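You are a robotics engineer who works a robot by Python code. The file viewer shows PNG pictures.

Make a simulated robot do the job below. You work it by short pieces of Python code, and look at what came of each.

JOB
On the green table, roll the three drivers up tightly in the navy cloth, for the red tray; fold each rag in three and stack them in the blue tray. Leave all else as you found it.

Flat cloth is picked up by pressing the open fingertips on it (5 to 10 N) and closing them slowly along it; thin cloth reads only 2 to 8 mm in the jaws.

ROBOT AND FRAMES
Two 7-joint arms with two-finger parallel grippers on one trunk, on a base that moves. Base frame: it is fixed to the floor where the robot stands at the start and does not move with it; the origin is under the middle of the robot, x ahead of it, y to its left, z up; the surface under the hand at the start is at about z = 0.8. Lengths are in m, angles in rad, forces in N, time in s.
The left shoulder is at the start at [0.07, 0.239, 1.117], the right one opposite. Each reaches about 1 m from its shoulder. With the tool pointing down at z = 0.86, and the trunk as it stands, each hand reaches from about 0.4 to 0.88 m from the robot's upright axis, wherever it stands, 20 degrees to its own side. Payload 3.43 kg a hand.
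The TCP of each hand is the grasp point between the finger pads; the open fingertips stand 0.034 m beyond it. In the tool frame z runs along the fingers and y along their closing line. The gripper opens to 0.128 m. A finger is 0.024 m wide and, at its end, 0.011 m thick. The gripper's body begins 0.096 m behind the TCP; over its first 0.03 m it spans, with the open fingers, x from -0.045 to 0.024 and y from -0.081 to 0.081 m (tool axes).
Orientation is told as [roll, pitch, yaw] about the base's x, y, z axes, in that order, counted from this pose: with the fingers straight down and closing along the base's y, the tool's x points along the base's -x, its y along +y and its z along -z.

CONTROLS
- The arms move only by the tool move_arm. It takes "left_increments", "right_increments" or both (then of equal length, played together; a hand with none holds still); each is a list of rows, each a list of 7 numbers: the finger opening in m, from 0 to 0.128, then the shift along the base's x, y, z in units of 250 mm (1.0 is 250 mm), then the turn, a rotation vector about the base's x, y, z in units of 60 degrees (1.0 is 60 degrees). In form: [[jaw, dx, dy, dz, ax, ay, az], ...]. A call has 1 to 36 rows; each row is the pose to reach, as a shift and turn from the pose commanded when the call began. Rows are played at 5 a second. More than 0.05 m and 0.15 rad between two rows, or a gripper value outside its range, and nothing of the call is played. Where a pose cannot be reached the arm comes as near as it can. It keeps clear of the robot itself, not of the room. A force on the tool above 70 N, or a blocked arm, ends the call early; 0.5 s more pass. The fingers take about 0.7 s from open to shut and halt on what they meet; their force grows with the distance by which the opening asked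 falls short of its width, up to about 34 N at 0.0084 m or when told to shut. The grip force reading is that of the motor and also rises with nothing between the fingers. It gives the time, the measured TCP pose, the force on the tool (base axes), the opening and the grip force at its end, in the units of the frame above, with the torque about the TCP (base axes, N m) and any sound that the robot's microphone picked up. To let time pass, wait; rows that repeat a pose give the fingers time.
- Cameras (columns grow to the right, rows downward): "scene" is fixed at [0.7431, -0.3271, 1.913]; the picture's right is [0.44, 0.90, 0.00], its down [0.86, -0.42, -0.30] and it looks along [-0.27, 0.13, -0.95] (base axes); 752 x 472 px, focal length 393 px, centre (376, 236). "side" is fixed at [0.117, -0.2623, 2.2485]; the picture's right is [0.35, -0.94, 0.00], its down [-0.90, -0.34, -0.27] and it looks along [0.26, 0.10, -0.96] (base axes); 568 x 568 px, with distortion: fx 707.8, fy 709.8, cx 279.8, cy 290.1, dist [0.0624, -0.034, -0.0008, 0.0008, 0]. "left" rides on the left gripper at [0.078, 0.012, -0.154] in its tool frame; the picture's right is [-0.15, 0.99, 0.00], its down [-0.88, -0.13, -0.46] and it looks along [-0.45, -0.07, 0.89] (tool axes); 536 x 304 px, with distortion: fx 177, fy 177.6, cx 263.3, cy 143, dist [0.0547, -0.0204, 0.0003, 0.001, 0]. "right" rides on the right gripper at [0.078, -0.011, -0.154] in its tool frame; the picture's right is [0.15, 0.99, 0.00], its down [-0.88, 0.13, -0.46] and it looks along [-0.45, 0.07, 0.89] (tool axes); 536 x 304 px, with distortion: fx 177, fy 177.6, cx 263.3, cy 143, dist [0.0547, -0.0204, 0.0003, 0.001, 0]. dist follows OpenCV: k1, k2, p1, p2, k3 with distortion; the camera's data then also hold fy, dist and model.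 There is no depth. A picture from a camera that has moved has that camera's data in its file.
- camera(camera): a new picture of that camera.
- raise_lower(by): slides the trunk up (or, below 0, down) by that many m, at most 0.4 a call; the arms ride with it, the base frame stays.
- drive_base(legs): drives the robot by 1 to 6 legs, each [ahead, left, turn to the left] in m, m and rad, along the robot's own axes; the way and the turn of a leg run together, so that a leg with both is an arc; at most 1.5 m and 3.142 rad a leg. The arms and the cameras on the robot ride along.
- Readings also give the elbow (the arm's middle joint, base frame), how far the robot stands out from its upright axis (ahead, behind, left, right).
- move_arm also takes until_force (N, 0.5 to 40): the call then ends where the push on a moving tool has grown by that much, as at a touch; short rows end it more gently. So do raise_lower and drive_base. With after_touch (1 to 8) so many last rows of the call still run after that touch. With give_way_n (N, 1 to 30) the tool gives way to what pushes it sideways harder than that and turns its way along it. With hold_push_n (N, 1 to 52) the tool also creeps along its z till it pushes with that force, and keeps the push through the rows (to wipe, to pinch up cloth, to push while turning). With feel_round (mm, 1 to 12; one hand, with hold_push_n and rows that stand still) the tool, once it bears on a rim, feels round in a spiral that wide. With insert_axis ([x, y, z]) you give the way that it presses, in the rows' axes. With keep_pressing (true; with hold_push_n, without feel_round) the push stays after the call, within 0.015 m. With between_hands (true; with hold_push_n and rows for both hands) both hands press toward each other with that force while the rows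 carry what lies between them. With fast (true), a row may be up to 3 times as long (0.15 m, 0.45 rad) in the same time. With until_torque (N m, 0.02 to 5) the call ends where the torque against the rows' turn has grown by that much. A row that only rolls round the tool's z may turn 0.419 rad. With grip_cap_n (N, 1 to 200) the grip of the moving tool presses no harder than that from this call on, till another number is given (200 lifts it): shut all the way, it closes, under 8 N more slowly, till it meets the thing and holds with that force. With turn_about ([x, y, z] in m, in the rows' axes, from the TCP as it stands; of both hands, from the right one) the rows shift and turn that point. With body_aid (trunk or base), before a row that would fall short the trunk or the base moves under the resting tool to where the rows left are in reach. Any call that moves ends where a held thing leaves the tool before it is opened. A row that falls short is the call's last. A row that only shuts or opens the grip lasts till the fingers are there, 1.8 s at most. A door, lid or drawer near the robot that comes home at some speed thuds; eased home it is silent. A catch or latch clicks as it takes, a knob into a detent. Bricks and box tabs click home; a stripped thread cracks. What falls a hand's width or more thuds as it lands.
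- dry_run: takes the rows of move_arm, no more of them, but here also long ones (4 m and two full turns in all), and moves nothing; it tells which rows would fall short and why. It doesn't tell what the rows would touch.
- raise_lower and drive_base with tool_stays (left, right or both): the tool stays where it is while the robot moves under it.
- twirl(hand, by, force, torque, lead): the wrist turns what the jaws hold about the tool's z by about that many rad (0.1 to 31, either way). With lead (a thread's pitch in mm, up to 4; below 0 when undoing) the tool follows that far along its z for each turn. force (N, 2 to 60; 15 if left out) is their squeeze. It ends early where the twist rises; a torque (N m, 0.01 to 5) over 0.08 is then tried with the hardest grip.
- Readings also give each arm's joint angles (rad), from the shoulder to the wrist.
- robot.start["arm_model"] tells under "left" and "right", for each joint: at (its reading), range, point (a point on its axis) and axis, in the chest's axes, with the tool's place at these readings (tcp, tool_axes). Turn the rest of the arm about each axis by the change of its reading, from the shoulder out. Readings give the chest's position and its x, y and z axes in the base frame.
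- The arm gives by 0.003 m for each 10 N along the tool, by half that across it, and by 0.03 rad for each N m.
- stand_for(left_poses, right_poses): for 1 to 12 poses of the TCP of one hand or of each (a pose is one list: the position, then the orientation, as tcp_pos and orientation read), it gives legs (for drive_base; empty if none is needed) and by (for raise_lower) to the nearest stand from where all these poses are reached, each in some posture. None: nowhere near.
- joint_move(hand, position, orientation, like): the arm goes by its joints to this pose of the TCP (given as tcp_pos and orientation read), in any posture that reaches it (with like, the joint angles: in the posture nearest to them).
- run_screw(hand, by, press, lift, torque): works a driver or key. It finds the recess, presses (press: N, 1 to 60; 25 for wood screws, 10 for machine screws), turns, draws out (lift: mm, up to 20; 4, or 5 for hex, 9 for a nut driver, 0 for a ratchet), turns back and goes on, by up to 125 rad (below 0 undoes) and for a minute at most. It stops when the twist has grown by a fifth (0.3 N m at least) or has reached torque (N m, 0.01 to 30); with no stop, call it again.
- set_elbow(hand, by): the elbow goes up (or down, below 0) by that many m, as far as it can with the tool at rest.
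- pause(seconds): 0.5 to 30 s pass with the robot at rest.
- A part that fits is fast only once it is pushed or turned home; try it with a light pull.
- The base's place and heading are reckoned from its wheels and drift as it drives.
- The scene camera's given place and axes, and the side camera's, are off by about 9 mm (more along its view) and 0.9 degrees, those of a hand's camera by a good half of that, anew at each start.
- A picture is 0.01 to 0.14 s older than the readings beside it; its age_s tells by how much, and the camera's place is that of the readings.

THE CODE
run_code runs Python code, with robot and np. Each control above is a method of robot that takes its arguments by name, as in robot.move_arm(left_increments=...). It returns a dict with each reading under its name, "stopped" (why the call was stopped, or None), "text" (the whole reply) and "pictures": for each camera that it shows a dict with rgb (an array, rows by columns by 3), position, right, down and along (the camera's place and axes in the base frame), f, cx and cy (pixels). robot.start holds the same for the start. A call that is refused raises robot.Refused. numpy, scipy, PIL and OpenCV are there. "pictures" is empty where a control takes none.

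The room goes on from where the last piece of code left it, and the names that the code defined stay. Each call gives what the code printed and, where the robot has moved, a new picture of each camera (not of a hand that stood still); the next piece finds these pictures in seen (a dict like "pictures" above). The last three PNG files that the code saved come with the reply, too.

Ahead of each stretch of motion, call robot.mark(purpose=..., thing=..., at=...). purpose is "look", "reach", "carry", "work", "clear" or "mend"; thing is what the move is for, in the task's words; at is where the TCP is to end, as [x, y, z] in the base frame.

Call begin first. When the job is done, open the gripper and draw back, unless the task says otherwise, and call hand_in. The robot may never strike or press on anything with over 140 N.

Request:
begin()

```text
The code runs in /workdir/runs/start0.
clock: 0.0
left_tcp_pos: [0.6069, 0.1793, 0.9447]
left_orientation: [0.002, 0.002, 0.002]
left_ft_force: [0.0, 0.0, 0.0]
left_ft_torque: [0.0, 0.0, 0.0]
left_width: 0.128
left_gripper_force: 0.1
left_joint angles: [1.632, 0.639, -1.48, 1.77, 1.642, -1.684, 1.138]
left_elbow: [0.432, 0.469, 1.142]
right_tcp_pos: [0.2749, -0.6426, 1.0489]
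right_orientation: [0.0, 0.002, 0.0]
right_ft_force: [0.0, 0.0, 0.0]
right_ft_torque: [0.0, 0.0, 0.0]
right_width: 0.128
right_gripper_force: 0.0
right_joint angles: [1.984, 0.194, 1.358, 1.981, 1.152, 1.522, 0.932]
right_elbow: [0.446, -0.353, 1.29]
trunk travel left (down, up): [-0.597, 0.343]
robot x, y, heading: [-0.0021, -0.0023, 0.002]
stands out: [0.66, 0.3, 0.54, 0.72]
chest position: [0.0045, -0.0006, 1.1166]
chest axes: [[1.0, 0.0, -0.004], [0.0, 1.0, 0.0005], [0.004, -0.0005, 1.0]]
at 0 s; pictures: scene, right, left, side
```

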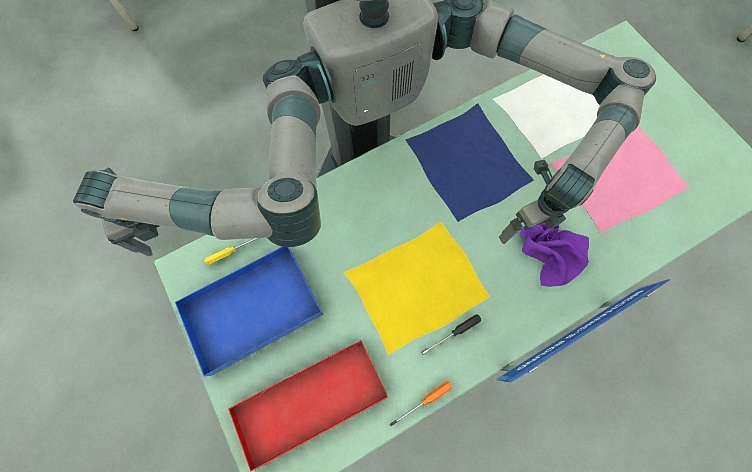

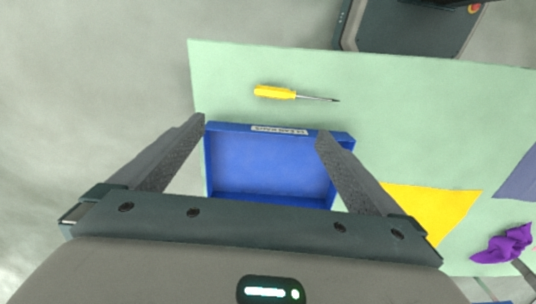

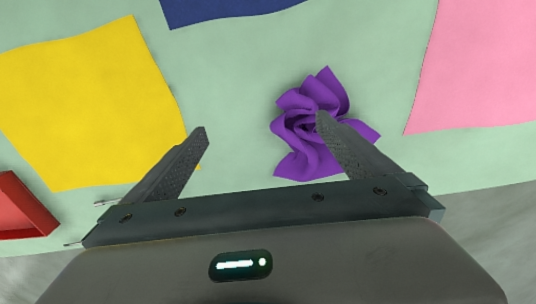

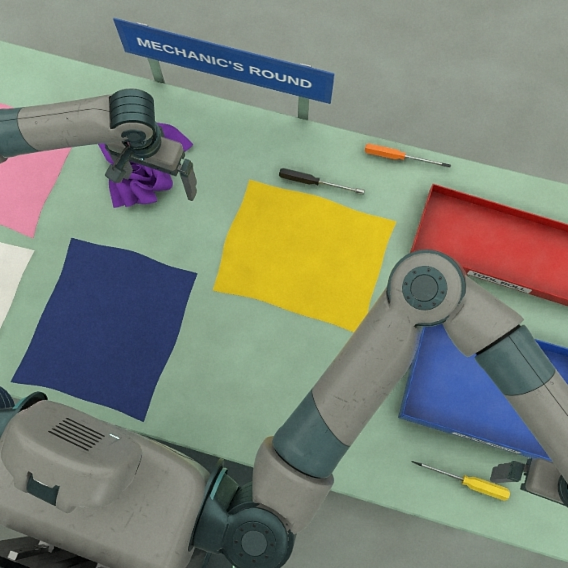

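```python
import cv2, numpy as np
from PIL import Image
print(robot.start.keys())
P=robot.start['pictures']
for k,v in P.items():
    print(k,{a:(b if a!='rgb' else b.shape) for a,b in v.items()})
def save(name,img,s=2,box=None):
    if box: img=img[box[1]:box[3],box[0]:box[2]]
    Image.fromarray(cv2.resize(img,None,fx=s,fy=s,interpolation=cv2.INTER_CUBIC)).save(name)
save('scene.png',P['scene']['rgb'],2.2)
save('side.png',P['side']['rgb'],2.5)
save('right.png',P['right']['rgb'],3)
print(robot.start['arm_model'])
print([m for m in dir(robot) if not m.startswith('_')])
```

```text
dict_keys(['stopped', 'text', 'clock', 'left_tcp_pos', 'left_orientation', 'left_ft_force', 'left_ft_torque', 'left_width', 'left_gripper_force', 'left_joint angles', 'left_elbow', 'right_tcp_pos', 'right_orientation', 'right_ft_force', 'right_ft_torque', 'right_width', 'right_gripper_force', 'right_joint angles', 'right_elbow', 'trunk travel left (down, up)', 'robot x, y, heading', 'stands out', 'chest position', 'chest axes', 'pictures', 'arm_model'])
scene {'position': array([ 0.7431, -0.3271,  1.913 ]), 'right': array([0.4443, 0.8959, 0.    ]), 'down': array([ 0.8554, -0.4243, -0.297 ]), 'along': array([-0.2661,  0.132 , -0.9549]), 'f': 393.4, 'cx': 376.0, 'cy': 236.0, 'age_s': 0.086, 'rgb': (472, 752, 3)}
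right {'position': array([ 0.1975, -0.6531,  1.2024]), 'right': array([-0.1466,  0.9892, -0.0014]), 'down': array([0.8812, 0.1312, 0.4542]), 'along': array([ 0.4494,  0.0654, -0.8909]), 'f': 177.0, 'cx': 263.3, 'cy': 143.0, 'fy': 177.6, 'dist': array([ 0.0547, -0.0204,  0.0003,  0.001 ,  0.    ]), 'model': 'radial', 'age_s': 0.032, 'rgb': (304, 536, 3)}
left {'position': array([0.5285, 0.1885, 1.098 ]), 'right': array([ 1.455e-01,  9.893e-01, -2.000e-04]), 'down': array([ 0.8813, -0.1295,  0.4544]), 'along': array([ 0.4495, -0.0662, -0.8908]), 'f': 177.0, 'cx': 263.3, 'cy': 143.0, 'fy': 177.6, 'dist': array([ 0.0547, -0.0204,  0.0003,  0.001 ,  0.    ]), 'model': 'radial', 'age_s': 0.031, 'rgb': (304, 536, 3)}
side {'position': array([ 0.117 , -0.2623,  2.2485]), 'right': array([ 0.3498, -0.9368,  0.    ]), 'down': array([-0.901 , -0.3365, -0.2738]), 'along': array([ 0.2565,  0.0958, -0.9618]), 'f': 707.8, 'cx': 279.8, 'cy': 290.1, 'fy': 709.8, 'dist': array([ 0.0624, -0.034 , -0.0008,  0.0008,  0.    ]), 'model': 'radial', 'age_s': 0.07, 'rgb': (568, 568, 3)}
{'left': {'at': [1.63223, 0.63966, -1.47969, 1.76941, 1.64183, -1.68512, 1.13761], 'range': [[-1.15192, 2.96706], [-0.40143, 2.56563], [-2.56563, 2.56563], [0.03491, 2.51327], [-2.86234, 2.86234], [-2.00713, 2.00713], [-3.00197, 3.00197]], 'point': [[0.0655, 0.1639, 0.0005], [0.0655, 0.24, 0.0005], [0.1684, 0.3167, 0.0072], [0.4276, 0.4697, 0.0271], [0.502, 0.3866, 0.0422], [0.5976, 0.1803, 0.0691], [0.598, 0.1803, 0.0141]], 'axis': [[0.0, -1.0, 0.0005], [-0.0654, 0.0005, 0.9979], [-0.8006, -0.5969, -0.0522], [0.1193, -0.0735, -0.9901], [-0.4176, 0.901, -0.1172], [-0.9069, -0.4212, -0.0064], [-0.0072, 0.0002, 1.0]], 'slides': [False, False, False, False, False, False, False], 'tcp': [0.5993, 0.1803, -0.1669], 'tool_axes':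 [[-1.0, -0.0015, -0.0072], [-0.0015, 1.0, -0.0002], [0.0072, -0.0002, -1.0]]}, 'right': {'at': [1.98461, 0.19391, 1.35752, 1.98095, 1.15227, 1.52263, 0.93253], 'range': [[-1.15192, 2.96706], [-0.40143, 2.56563], [-2.56563, 2.56563], [0.03491, 2.51327], [-2.86234, 2.86234], [-2.00713, 2.00713], [-3.00197, 3.00197]], 'point': [[0.0655, -0.1627, 0.0007], [0.0655, -0.2389, 0.0008], [0.1808, -0.2636, 0.0519], [0.4413, -0.3527, 0.1752], [0.4008, -0.4574, 0.1831], [0.2648, -0.6411, 0.1715], [0.2652, -0.6412, 0.1165]], 'axis': [[0.0, -1.0, 0.0005], [0.4057, -0.0005, -0.914], [0.8969, -0.1926, 0.3982], [0.3592, -0.2081, -0.9097], [-0.5942, -0.8027, -0.051], [0.8035, -0.5953, 0.0068], [0.0071, -0.0017, -1.0]], 'slides': [False, False, False, False, False, False, False], 'tcp': [0.2664, -0.6415, -0.0645], 'tool_axes': [[-1.0, -0.0007, -0.0071], [-0.0007, 1.0, -0.0017], [0.0071, -0.0017, -1.0]]}}
['Refused', 'start']
at 0 s; pictures: scene.png, side.png, right.png
```

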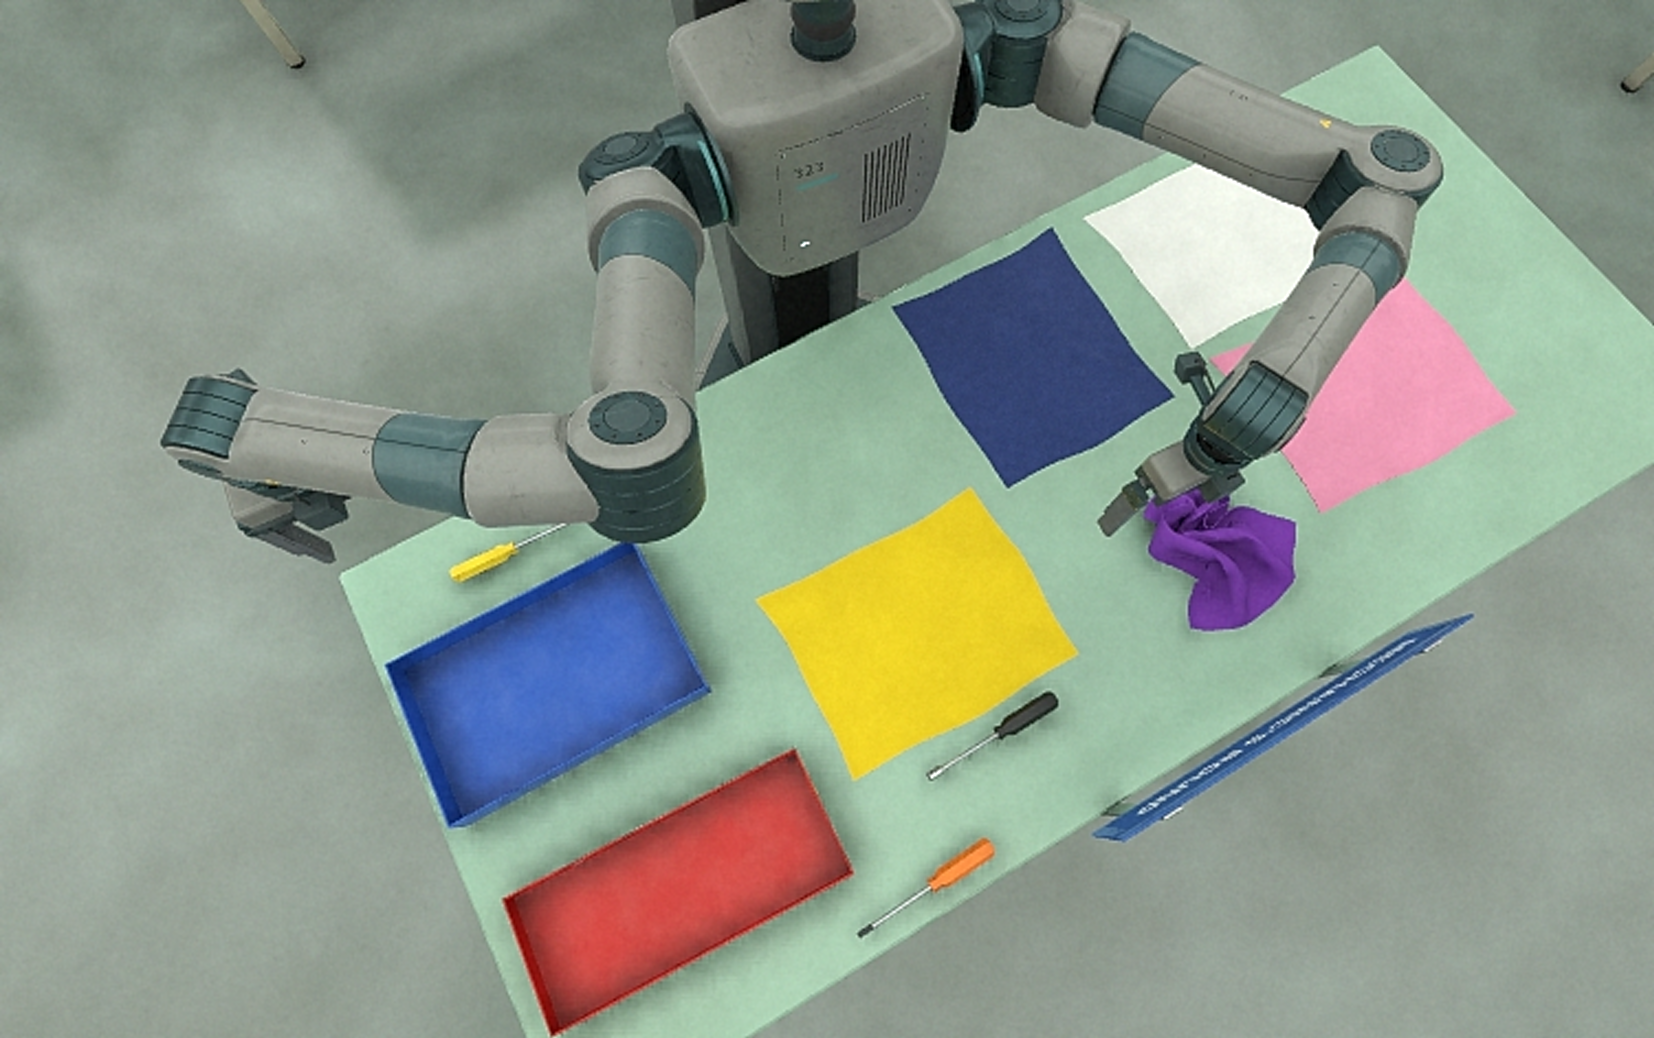

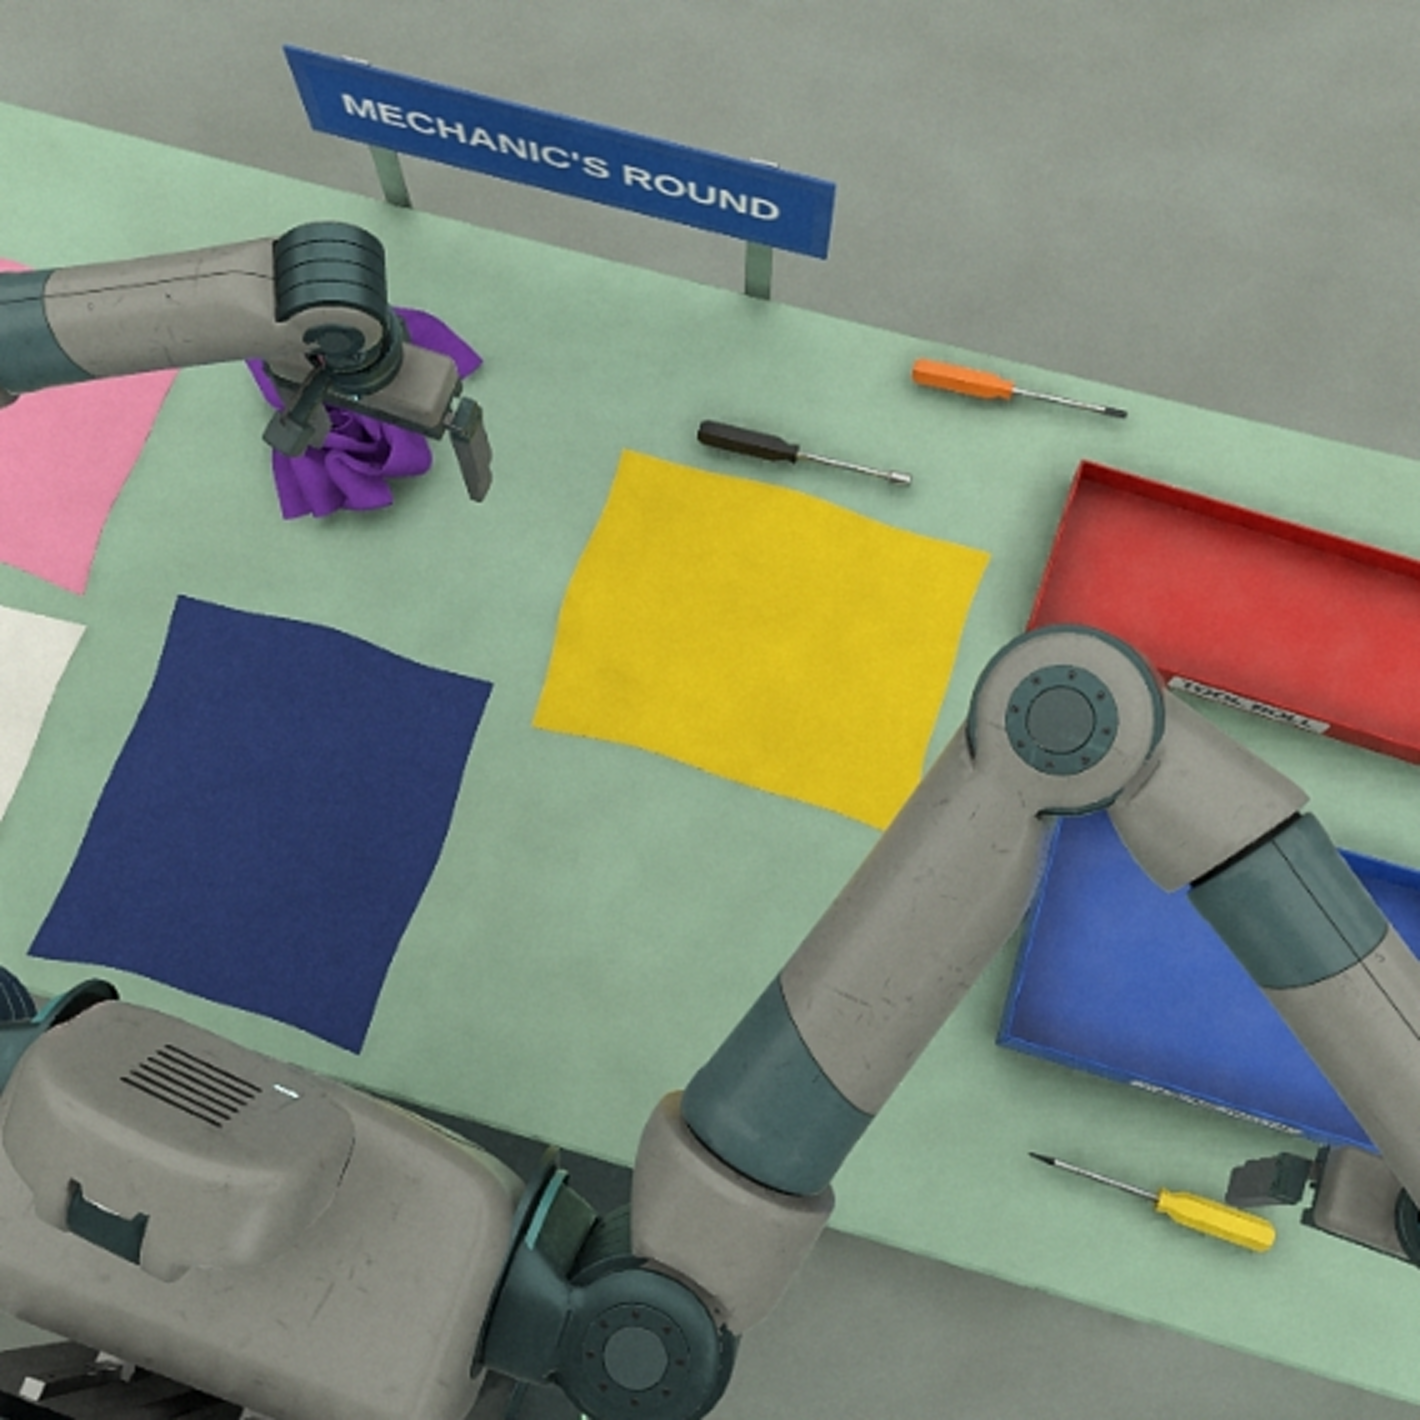

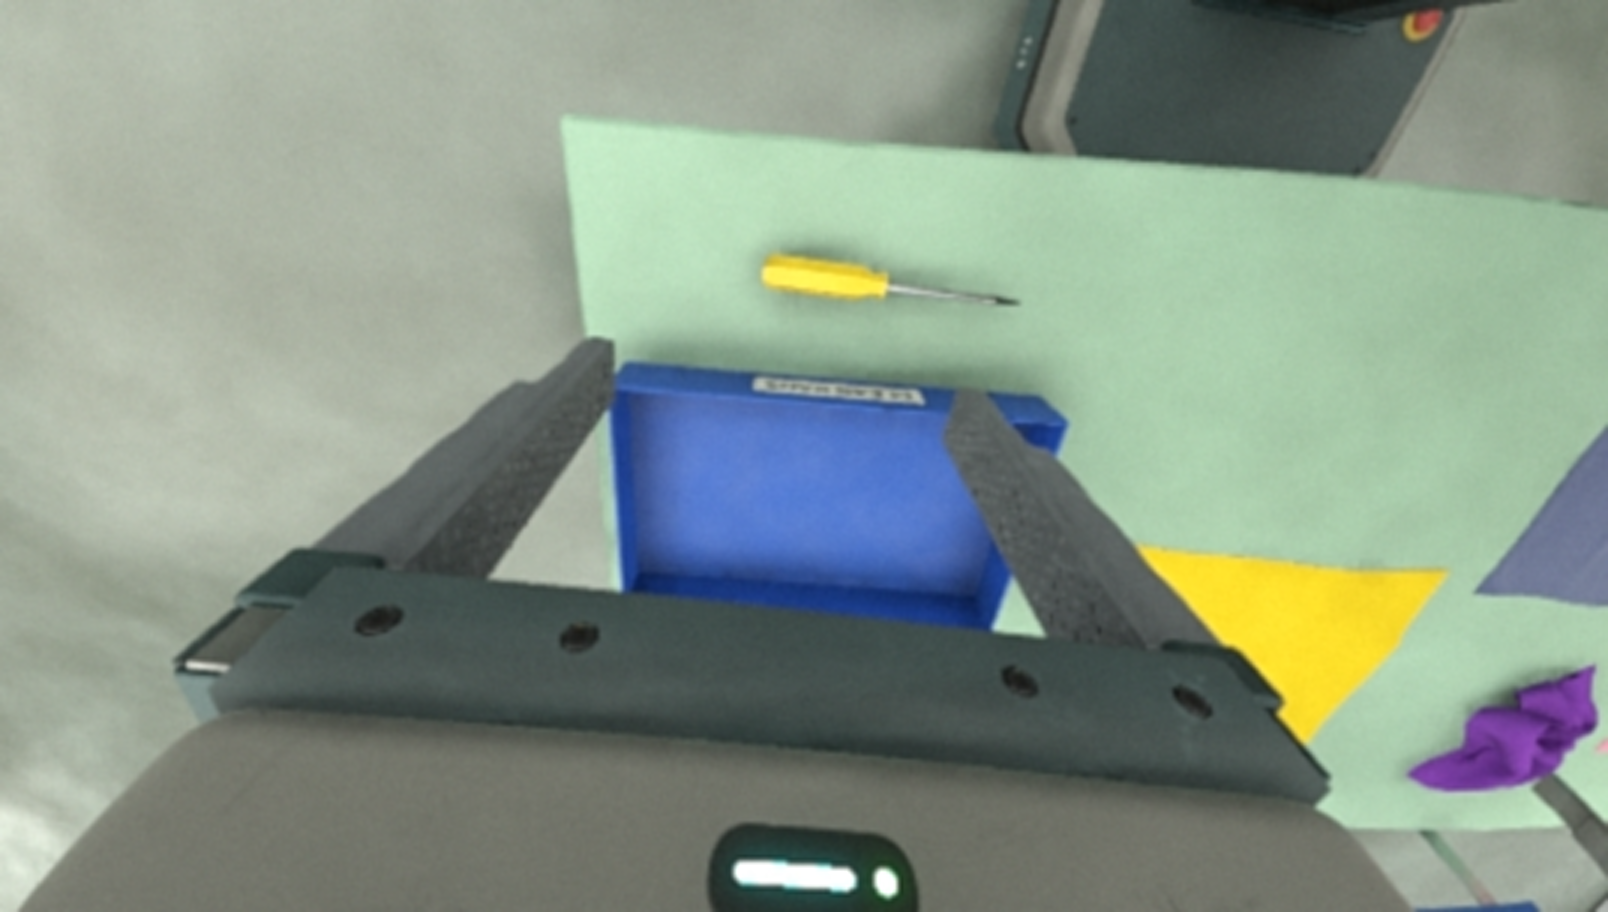

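```python
def cam_R(c): return np.array([c['right'],c['down'],c['along']],float)
def cam_K(c): return np.array([[c['f'],0,c['cx']],[0,c.get('fy',c['f']),c['cy']],[0,0,1.]])
def cam_D(c): return np.array(c.get('dist',np.zeros(5)),float)
def proj(c,X):
    X=np.asarray(X,float); sh=X.shape[:-1]; X=X.reshape(-1,3)
    Y=(X-np.array(c['position']))@cam_R(c).T
    z=np.maximum(Y[:,2],1e-4)
    x=Y[:,0]/z;y=Y[:,1]/z;k1,k2,p1,p2,k3=cam_D(c)
    r2=x*x+y*y; bad=(r2>3.3)|(Y[:,2]<0.01)
    f=1+k1*r2+k2*r2**2+k3*r2**3
    xd=x*f+2*p1*x*y+p2*(r2+2*x*x); yd=y*f+p1*(r2+2*y*y)+2*p2*x*y
    K=cam_K(c)
    uv=np.stack([K[0,0]*xd+K[0,2],K[1,1]*yd+K[1,2]],-1); uv[bad]=-1000
    return uv.reshape(sh+(2,))
def ray(c,uv):
    uv=np.asarray(uv,float).reshape(-1,1,2)
    n=cv2.undistortPointsIter(uv,cam_K(c),cam_D(c),None,None,(3,100,1e-9)).reshape(-1,2)
    d=np.c_[n,np.ones(len(n))]@cam_R(c)
    return d/np.linalg.norm(d,axis=1,keepdims=True)
def onplane(c,uv,z=0.8):
    d=ray(c,uv); p=np.array(c['position']); t=(z-p[2])/d[:,2]
    return p+d*t[:,None]
def ortho(c,x0=0.1,x1=1.0,y0=-0.85,y1=0.9,z=0.8,res=0.001,grid=0.1):
    # picture: up = +x, left = +y
    xs=np.arange(x1,x0,-res); ys=np.arange(y1,y0,-res)
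    X,Y=np.meshgrid(xs,ys,indexing='ij')
    uv=proj(c,np.stack([X,Y,np.full_like(X,z)],-1)).astype(np.float32)
    im=cv2.remap(c['rgb'],uv[...,0],uv[...,1],cv2.INTER_CUBIC)
    if grid:
        ov=im.copy()
        for x in np.arange(np.ceil(x0/grid)*grid,x1,grid):
            r=int(round((x1-x)/res)); cv2.line(ov,(0,r),(im.shape[1],r),(0,0,0),1)
        for y in np.arange(np.ceil(y0/grid)*grid,y1,grid):
            r=int(round((y1-y)/res)); cv2.line(ov,(r,0),(r,im.shape[0]),(0,0,0),1)
        im=cv2.addWeighted(im,0.72,ov,0.28,0)
        for x in np.arange(np.ceil(x0/grid)*grid,x1,grid):
            r=int(round((x1-x)/res)); cv2.putText(im,'%.2f'%x,(2,r-2),0,0.45,(255,0,0),1)
        for y in np.arange(np.ceil(y0/grid)*grid,y1,grid):
            r=int(round((y1-y)/res)); cv2.putText(im,'%.2f'%y,(r+2,12),0,0.45,(255,0,0),1)
    return im
def sv(n,im): Image.fromarray(im).save(n)
sv('o1.png',ortho(P['scene']))
sv('o2.png',ortho(P['side']))
sv('o3.png',ortho(P['left']))
```

```text
at 0 s; pictures: o1.png, o2.png, o3.png
```

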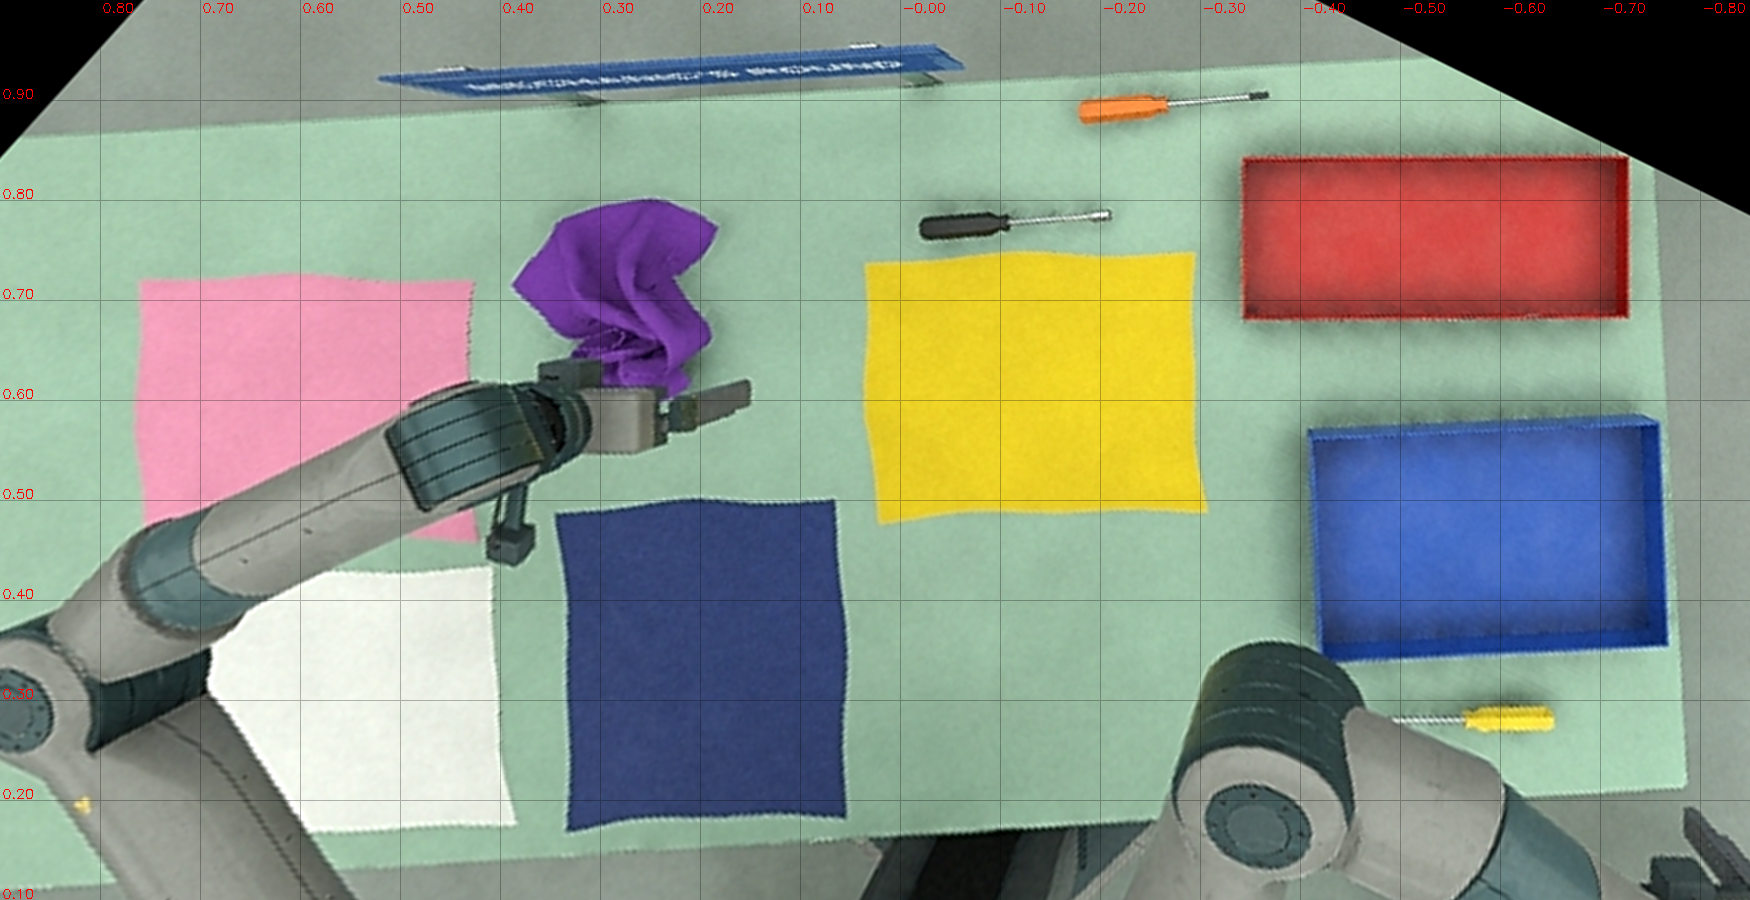

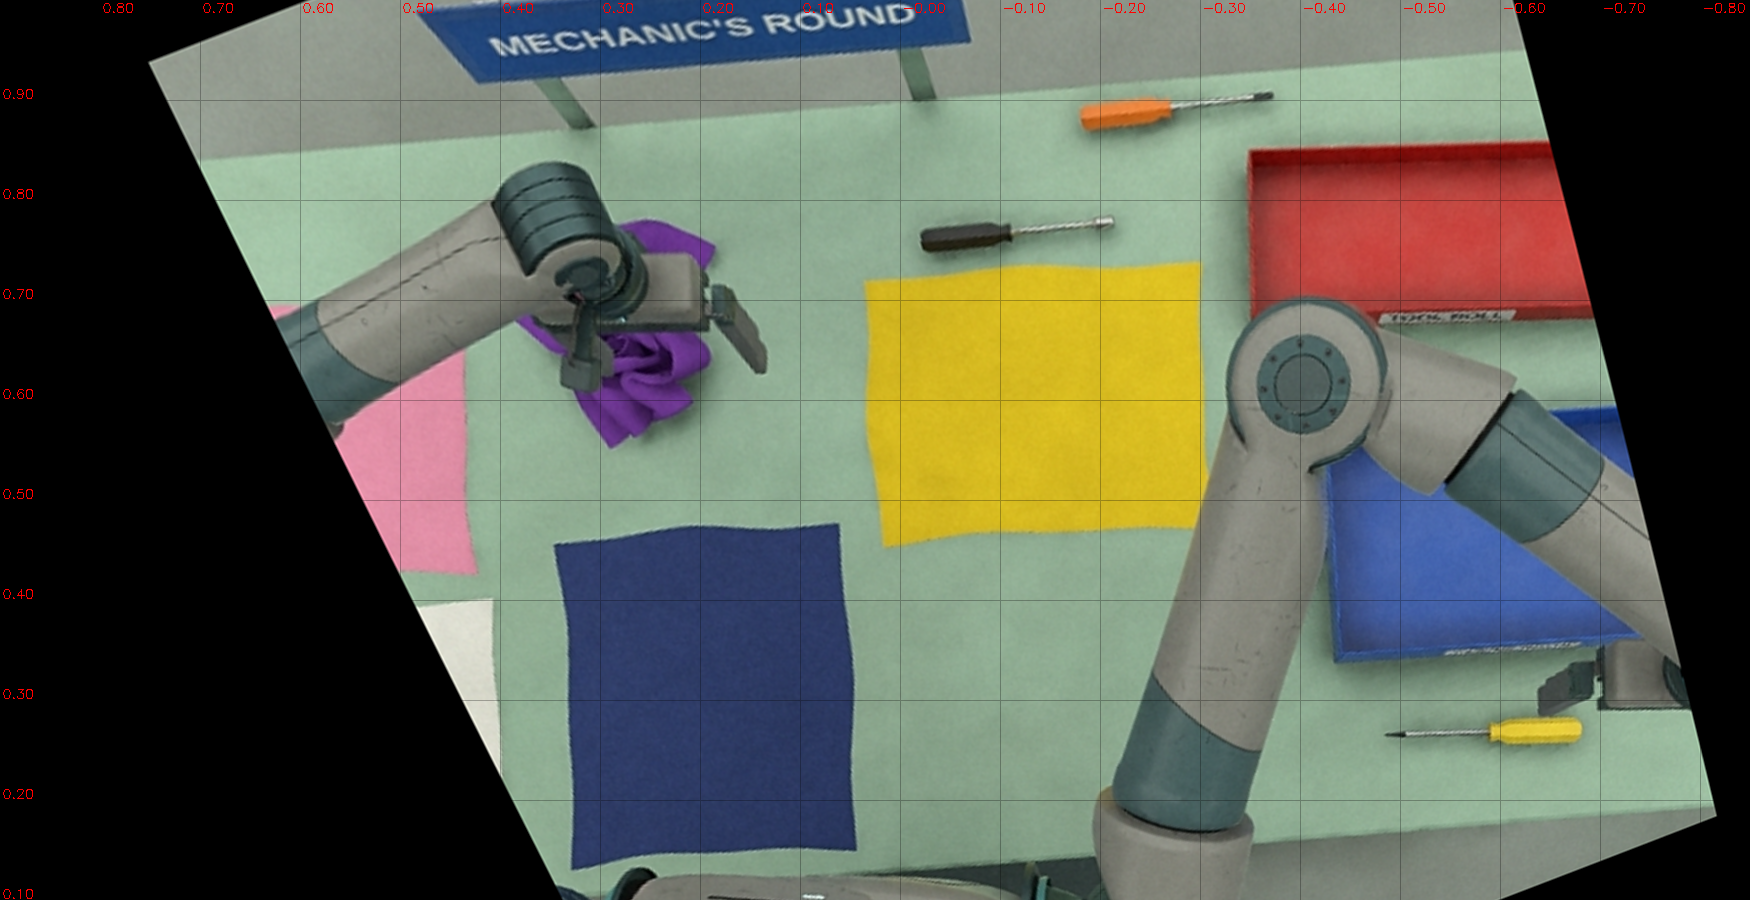

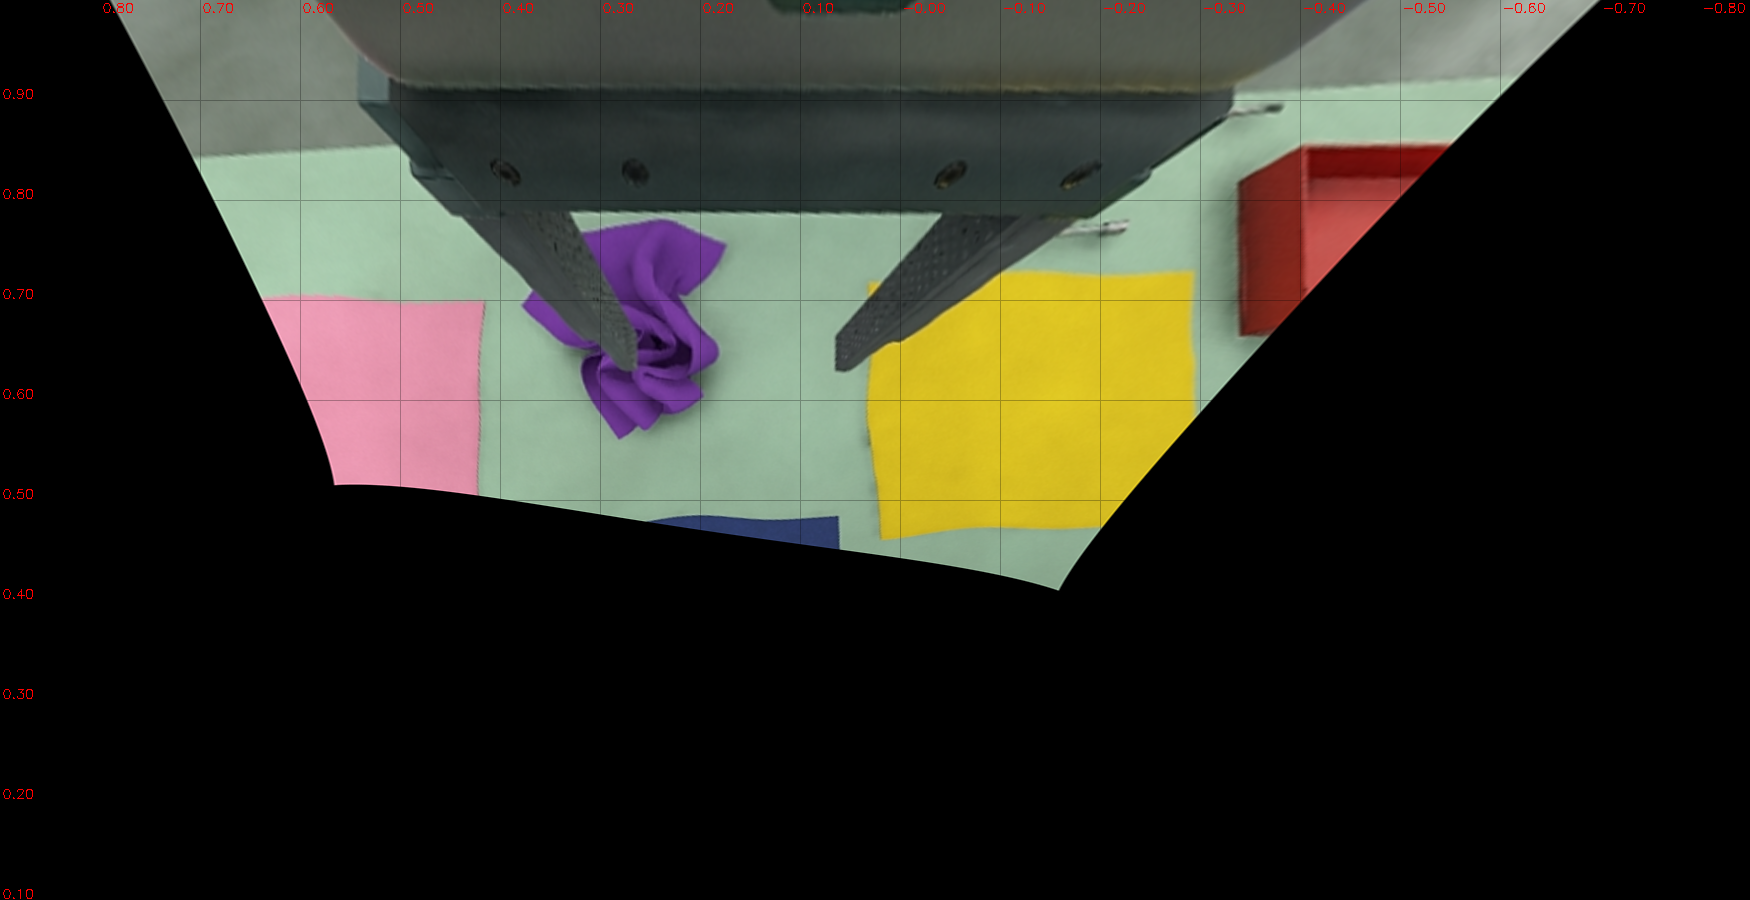

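```python
def avgpic(name,n=6):
    ims=[]
    for i in range(n):
        r=robot.camera(camera=name); c=r['pictures'][name]; ims.append(c['rgb'].astype(np.float32))
    c=dict(c); c['rgb']=np.clip(np.mean(ims,0),0,255).astype(np.uint8); return c
A0={k:avgpic(k) for k in ['scene','side','left','right']}
guess={
 'scene':{'nFL':(533,180),'nFR':(458.5,221.5),'nNR':(405.5,140),'nNL':(478.5,103.5),'yFL':(490,297),'yFR':(388,354),'yNR':(344,272.5),'yNL':(441.5,221.5),'pFR':(599.5,233),'wFR':(542,158),'wNR':(493,98.5),'tNR':(154,261),'bTip':(422,353.5),'oTip':(390,425)},
 'side':{'nFL':(71,238),'nFR':(197,273),'nNR':(144,421),'nNL':(11,381.5),'yFL':(249.5,179.5),'yFR':(396,221.5),'yNL':(213,290.5),'pNR':(33,237.5),'wFR':(34,250),'bTip':(364.5,191.5),'oTip':(451,165),'yTip':(411.5,461.5)},
 'left':{'nFR':(170,30),'yNL':(133,14),'yFR':(52,191),'pFR':(404,135),'yFL':(199,169),'bTip':(93,204),'oTip':(63,245)},
 'right':{'tNR':(187,38.5),'yTip':(340,100),'yNL':(483,190),'nFR':(492,197),'yNR':(380,182)}}
tiles=[]
for cam,d in guess.items():
    for k,(u,v) in d.items():
        S=12;h=8
        M=np.array([[1/S,0,round(u)-h],[0,1/S,round(v)-h]])
        t=cv2.warpAffine(A0[cam]['rgb'],M,(2*h*S,2*h*S),flags=cv2.INTER_CUBIC|cv2.WARP_INVERSE_MAP)
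        cv2.drawMarker(t,(int((u-round(u)+h)*S),int((v-round(v)+h)*S)),(255,0,0),cv2.MARKER_CROSS,10,1)
        cv2.putText(t,cam+' '+k,(2,12),0,0.45,(255,0,0),1); tiles.append(t)
while len(tiles)%8: tiles.append(np.zeros_like(tiles[0]))
sv('t.png',np.vstack([np.hstack(tiles[i:i+8]) for i in range(0,len(tiles),8)]))
save('s1.png',A0['side']['rgb'],6,(265,130,470,210))
save('s2.png',A0['left']['rgb'],6,(250,50,400,200))
```

```text
at 0 s; pictures: t.png, s1.png, s2.png
```

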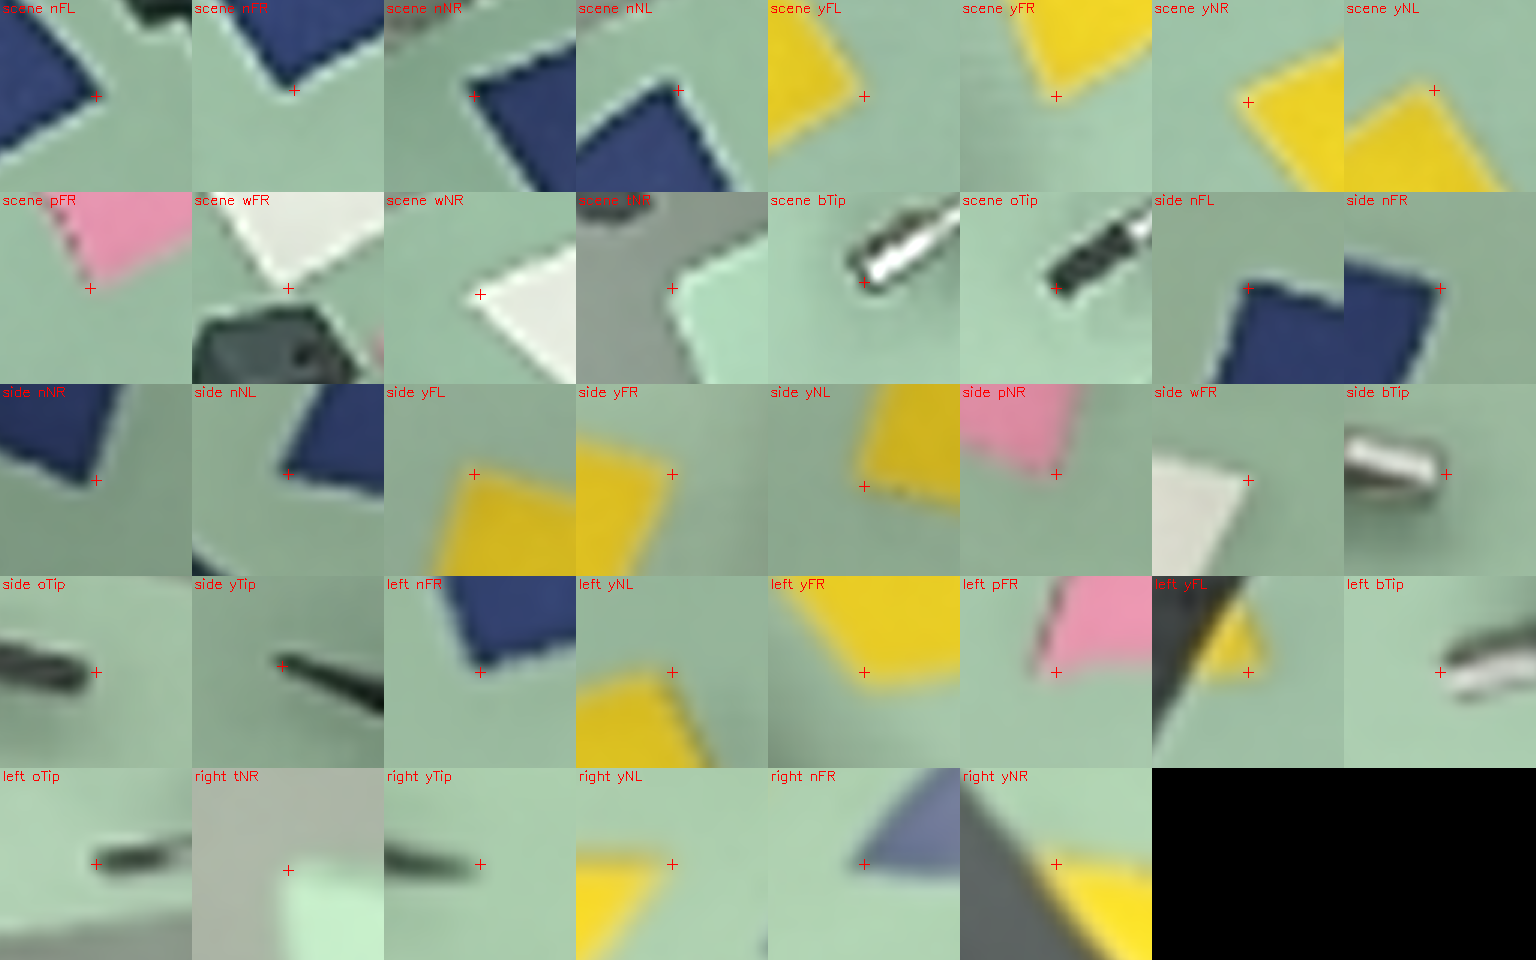

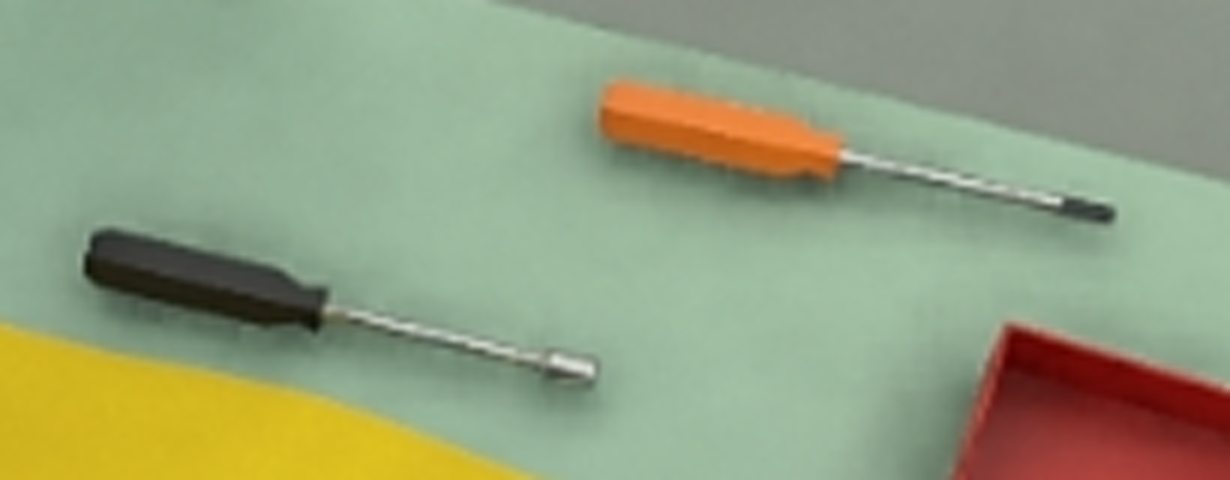

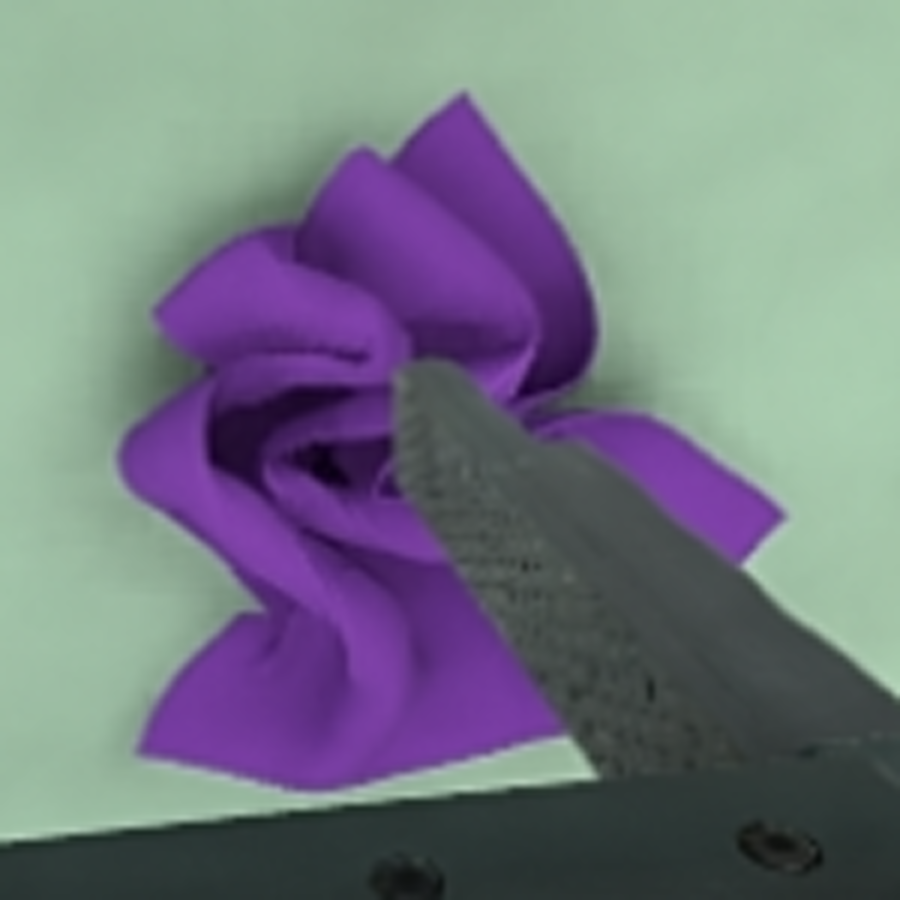

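```python
from scipy.spatial.transform import Rotation as Rot
from scipy.optimize import least_squares
ref=[(103,95),(94,92),(82,82),(94,80),(96,91),(92,107),(79,95),(80,82),(97,101),(92,104),(82,100),(92,90),(92,88),(92,98),(89,86),(96,89),(88,106),(82,93),(81,78),(101,79),(84,100),(93,97),(98,92),(96,94),(88,104),(82,84),(93,96),(92,92),(96,116),(73,104),(116,96),(103,102),(96,96),(87,97),(92,103),(98,88),(77,103),None]
OBS=[];i=0
for cam,d in guess.items():
    for k,(u,v) in d.items():
        if ref[i]: OBS.append((cam,A0[cam],k,(round(u)-8+ref[i][0]/12,round(v)-8+ref[i][1]/12)))
        i+=1
CORR={k:np.zeros(6) for k in ['scene','side','left','right']}
def fix(c,name,p=None):
    p=CORR[name] if p is None else p
    R=cam_R(c); c2=dict(c)
    c2['position']=np.array(c['position'])+p[:3]@R
    R2=Rot.from_rotvec(p[3:]).as_matrix()@R
    c2['right'],c2['down'],c2['along']=R2
    return c2
KNOWN=[]  # (cam, pic, xyz, uv, sigma)
ZT=[0.8,0.01]
def bundle(verbose=True):
    names=sorted({o[2] for o in OBS}); cams=list(CORR)
    X0=[]
    for n in names:
        o=[o for o in OBS if o[2]==n][0]; X0.append(onplane(fix(o[1],o[0]),o[3],ZT[0])[0])
    x0=np.r_[np.concatenate([CORR[c] for c in cams]),ZT[0],np.ravel(X0)]
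    def res(x):
        C={c:x[6*i:6*i+6] for i,c in enumerate(cams)}; zt=x[24]; X=x[25:].reshape(-1,3); r=[]
        for cam,pic,k,uv in OBS:
            r+=list((proj(fix(pic,cam,C[cam]),X[names.index(k)])-uv)/0.5)
        for cam,pic,xyz,uv,s in KNOWN:
            r+=list((proj(fix(pic,cam,C[cam]),np.array(xyz))-uv)/s)
        for c in cams:
            s=1 if c in('scene','side') else 0.55
            r+=list(C[c][:3]/(np.array([.005,.005,.009])*s))+list(C[c][3:]/(0.011*s))
        r.append((zt-ZT[0])/ZT[1])
        for n,p in zip(names,X):
            if n.endswith('Tip'): r.append((p[2]-zt-0.010)/0.005)
            elif n[0]=='t': r.append((p[2]-zt)/0.001)
            elif n[0]=='*': pass
            else: r.append((p[2]-zt-0.002)/0.001)
        return np.array(r)
    s=least_squares(res,x0,loss='soft_l1')
    for i,c in enumerate(cams): CORR[c]=s.x[6*i:6*i+6]
    X=dict(zip(names,s.x[25:].reshape(-1,3)))
    if verbose:
        print('zt',s.x[24],'rms',np.sqrt(np.mean(s.fun[:2*len(OBS)]**2))*0.5)
        for c in cams: print(c,np.round(CORR[c],4))
    return X,s
np.set_printoptions(precision=4,suppress=True,linewidth=160)
X,s=bundle()
for k,v in X.items(): print(k,v)
sv('o1.png',ortho(fix(A0['scene'],'scene')))
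sv('o2.png',ortho(fix(A0['side'],'side')))
```

```text
zt 0.794110863044607 rms 0.15686641833506215
scene [-0.0004 -0.0021 -0.0043 -0.0058  0.0119  0.0067]
side [ 0.0003 -0.0015  0.0271 -0.001  -0.0007 -0.0133]
left [ 0.0003  0.001  -0.0022 -0.0014 -0.0043  0.0081]
right [-0.0004 -0.001   0.0001  0.0002 -0.0003 -0.0054]
bTip [ 0.7733 -0.2164  0.8074]
nFL [0.4672 0.3417 0.7961]
nFR [0.4846 0.0597 0.7961]
nNL [0.1452 0.3282 0.7961]
nNR [0.1609 0.0459 0.7962]
oTip [ 0.895  -0.3737  0.8042]
pFR [0.7019 0.4229 0.7959]
pNR [0.4384 0.4161 0.7961]
tNR [ 0.1968 -0.8052  0.7941]
wFR [0.4158 0.4027 0.7962]
wNR [0.1512 0.3787 0.7961]
yFL [0.723  0.0315 0.7964]
yFR [ 0.7379 -0.3014  0.7961]
yNL [0.4598 0.0163 0.7957]
yNR [ 0.4733 -0.3167  0.7961]
yTip [ 0.2675 -0.4733  0.808 ]
at 0 s; pictures: o1.png, o2.png
```

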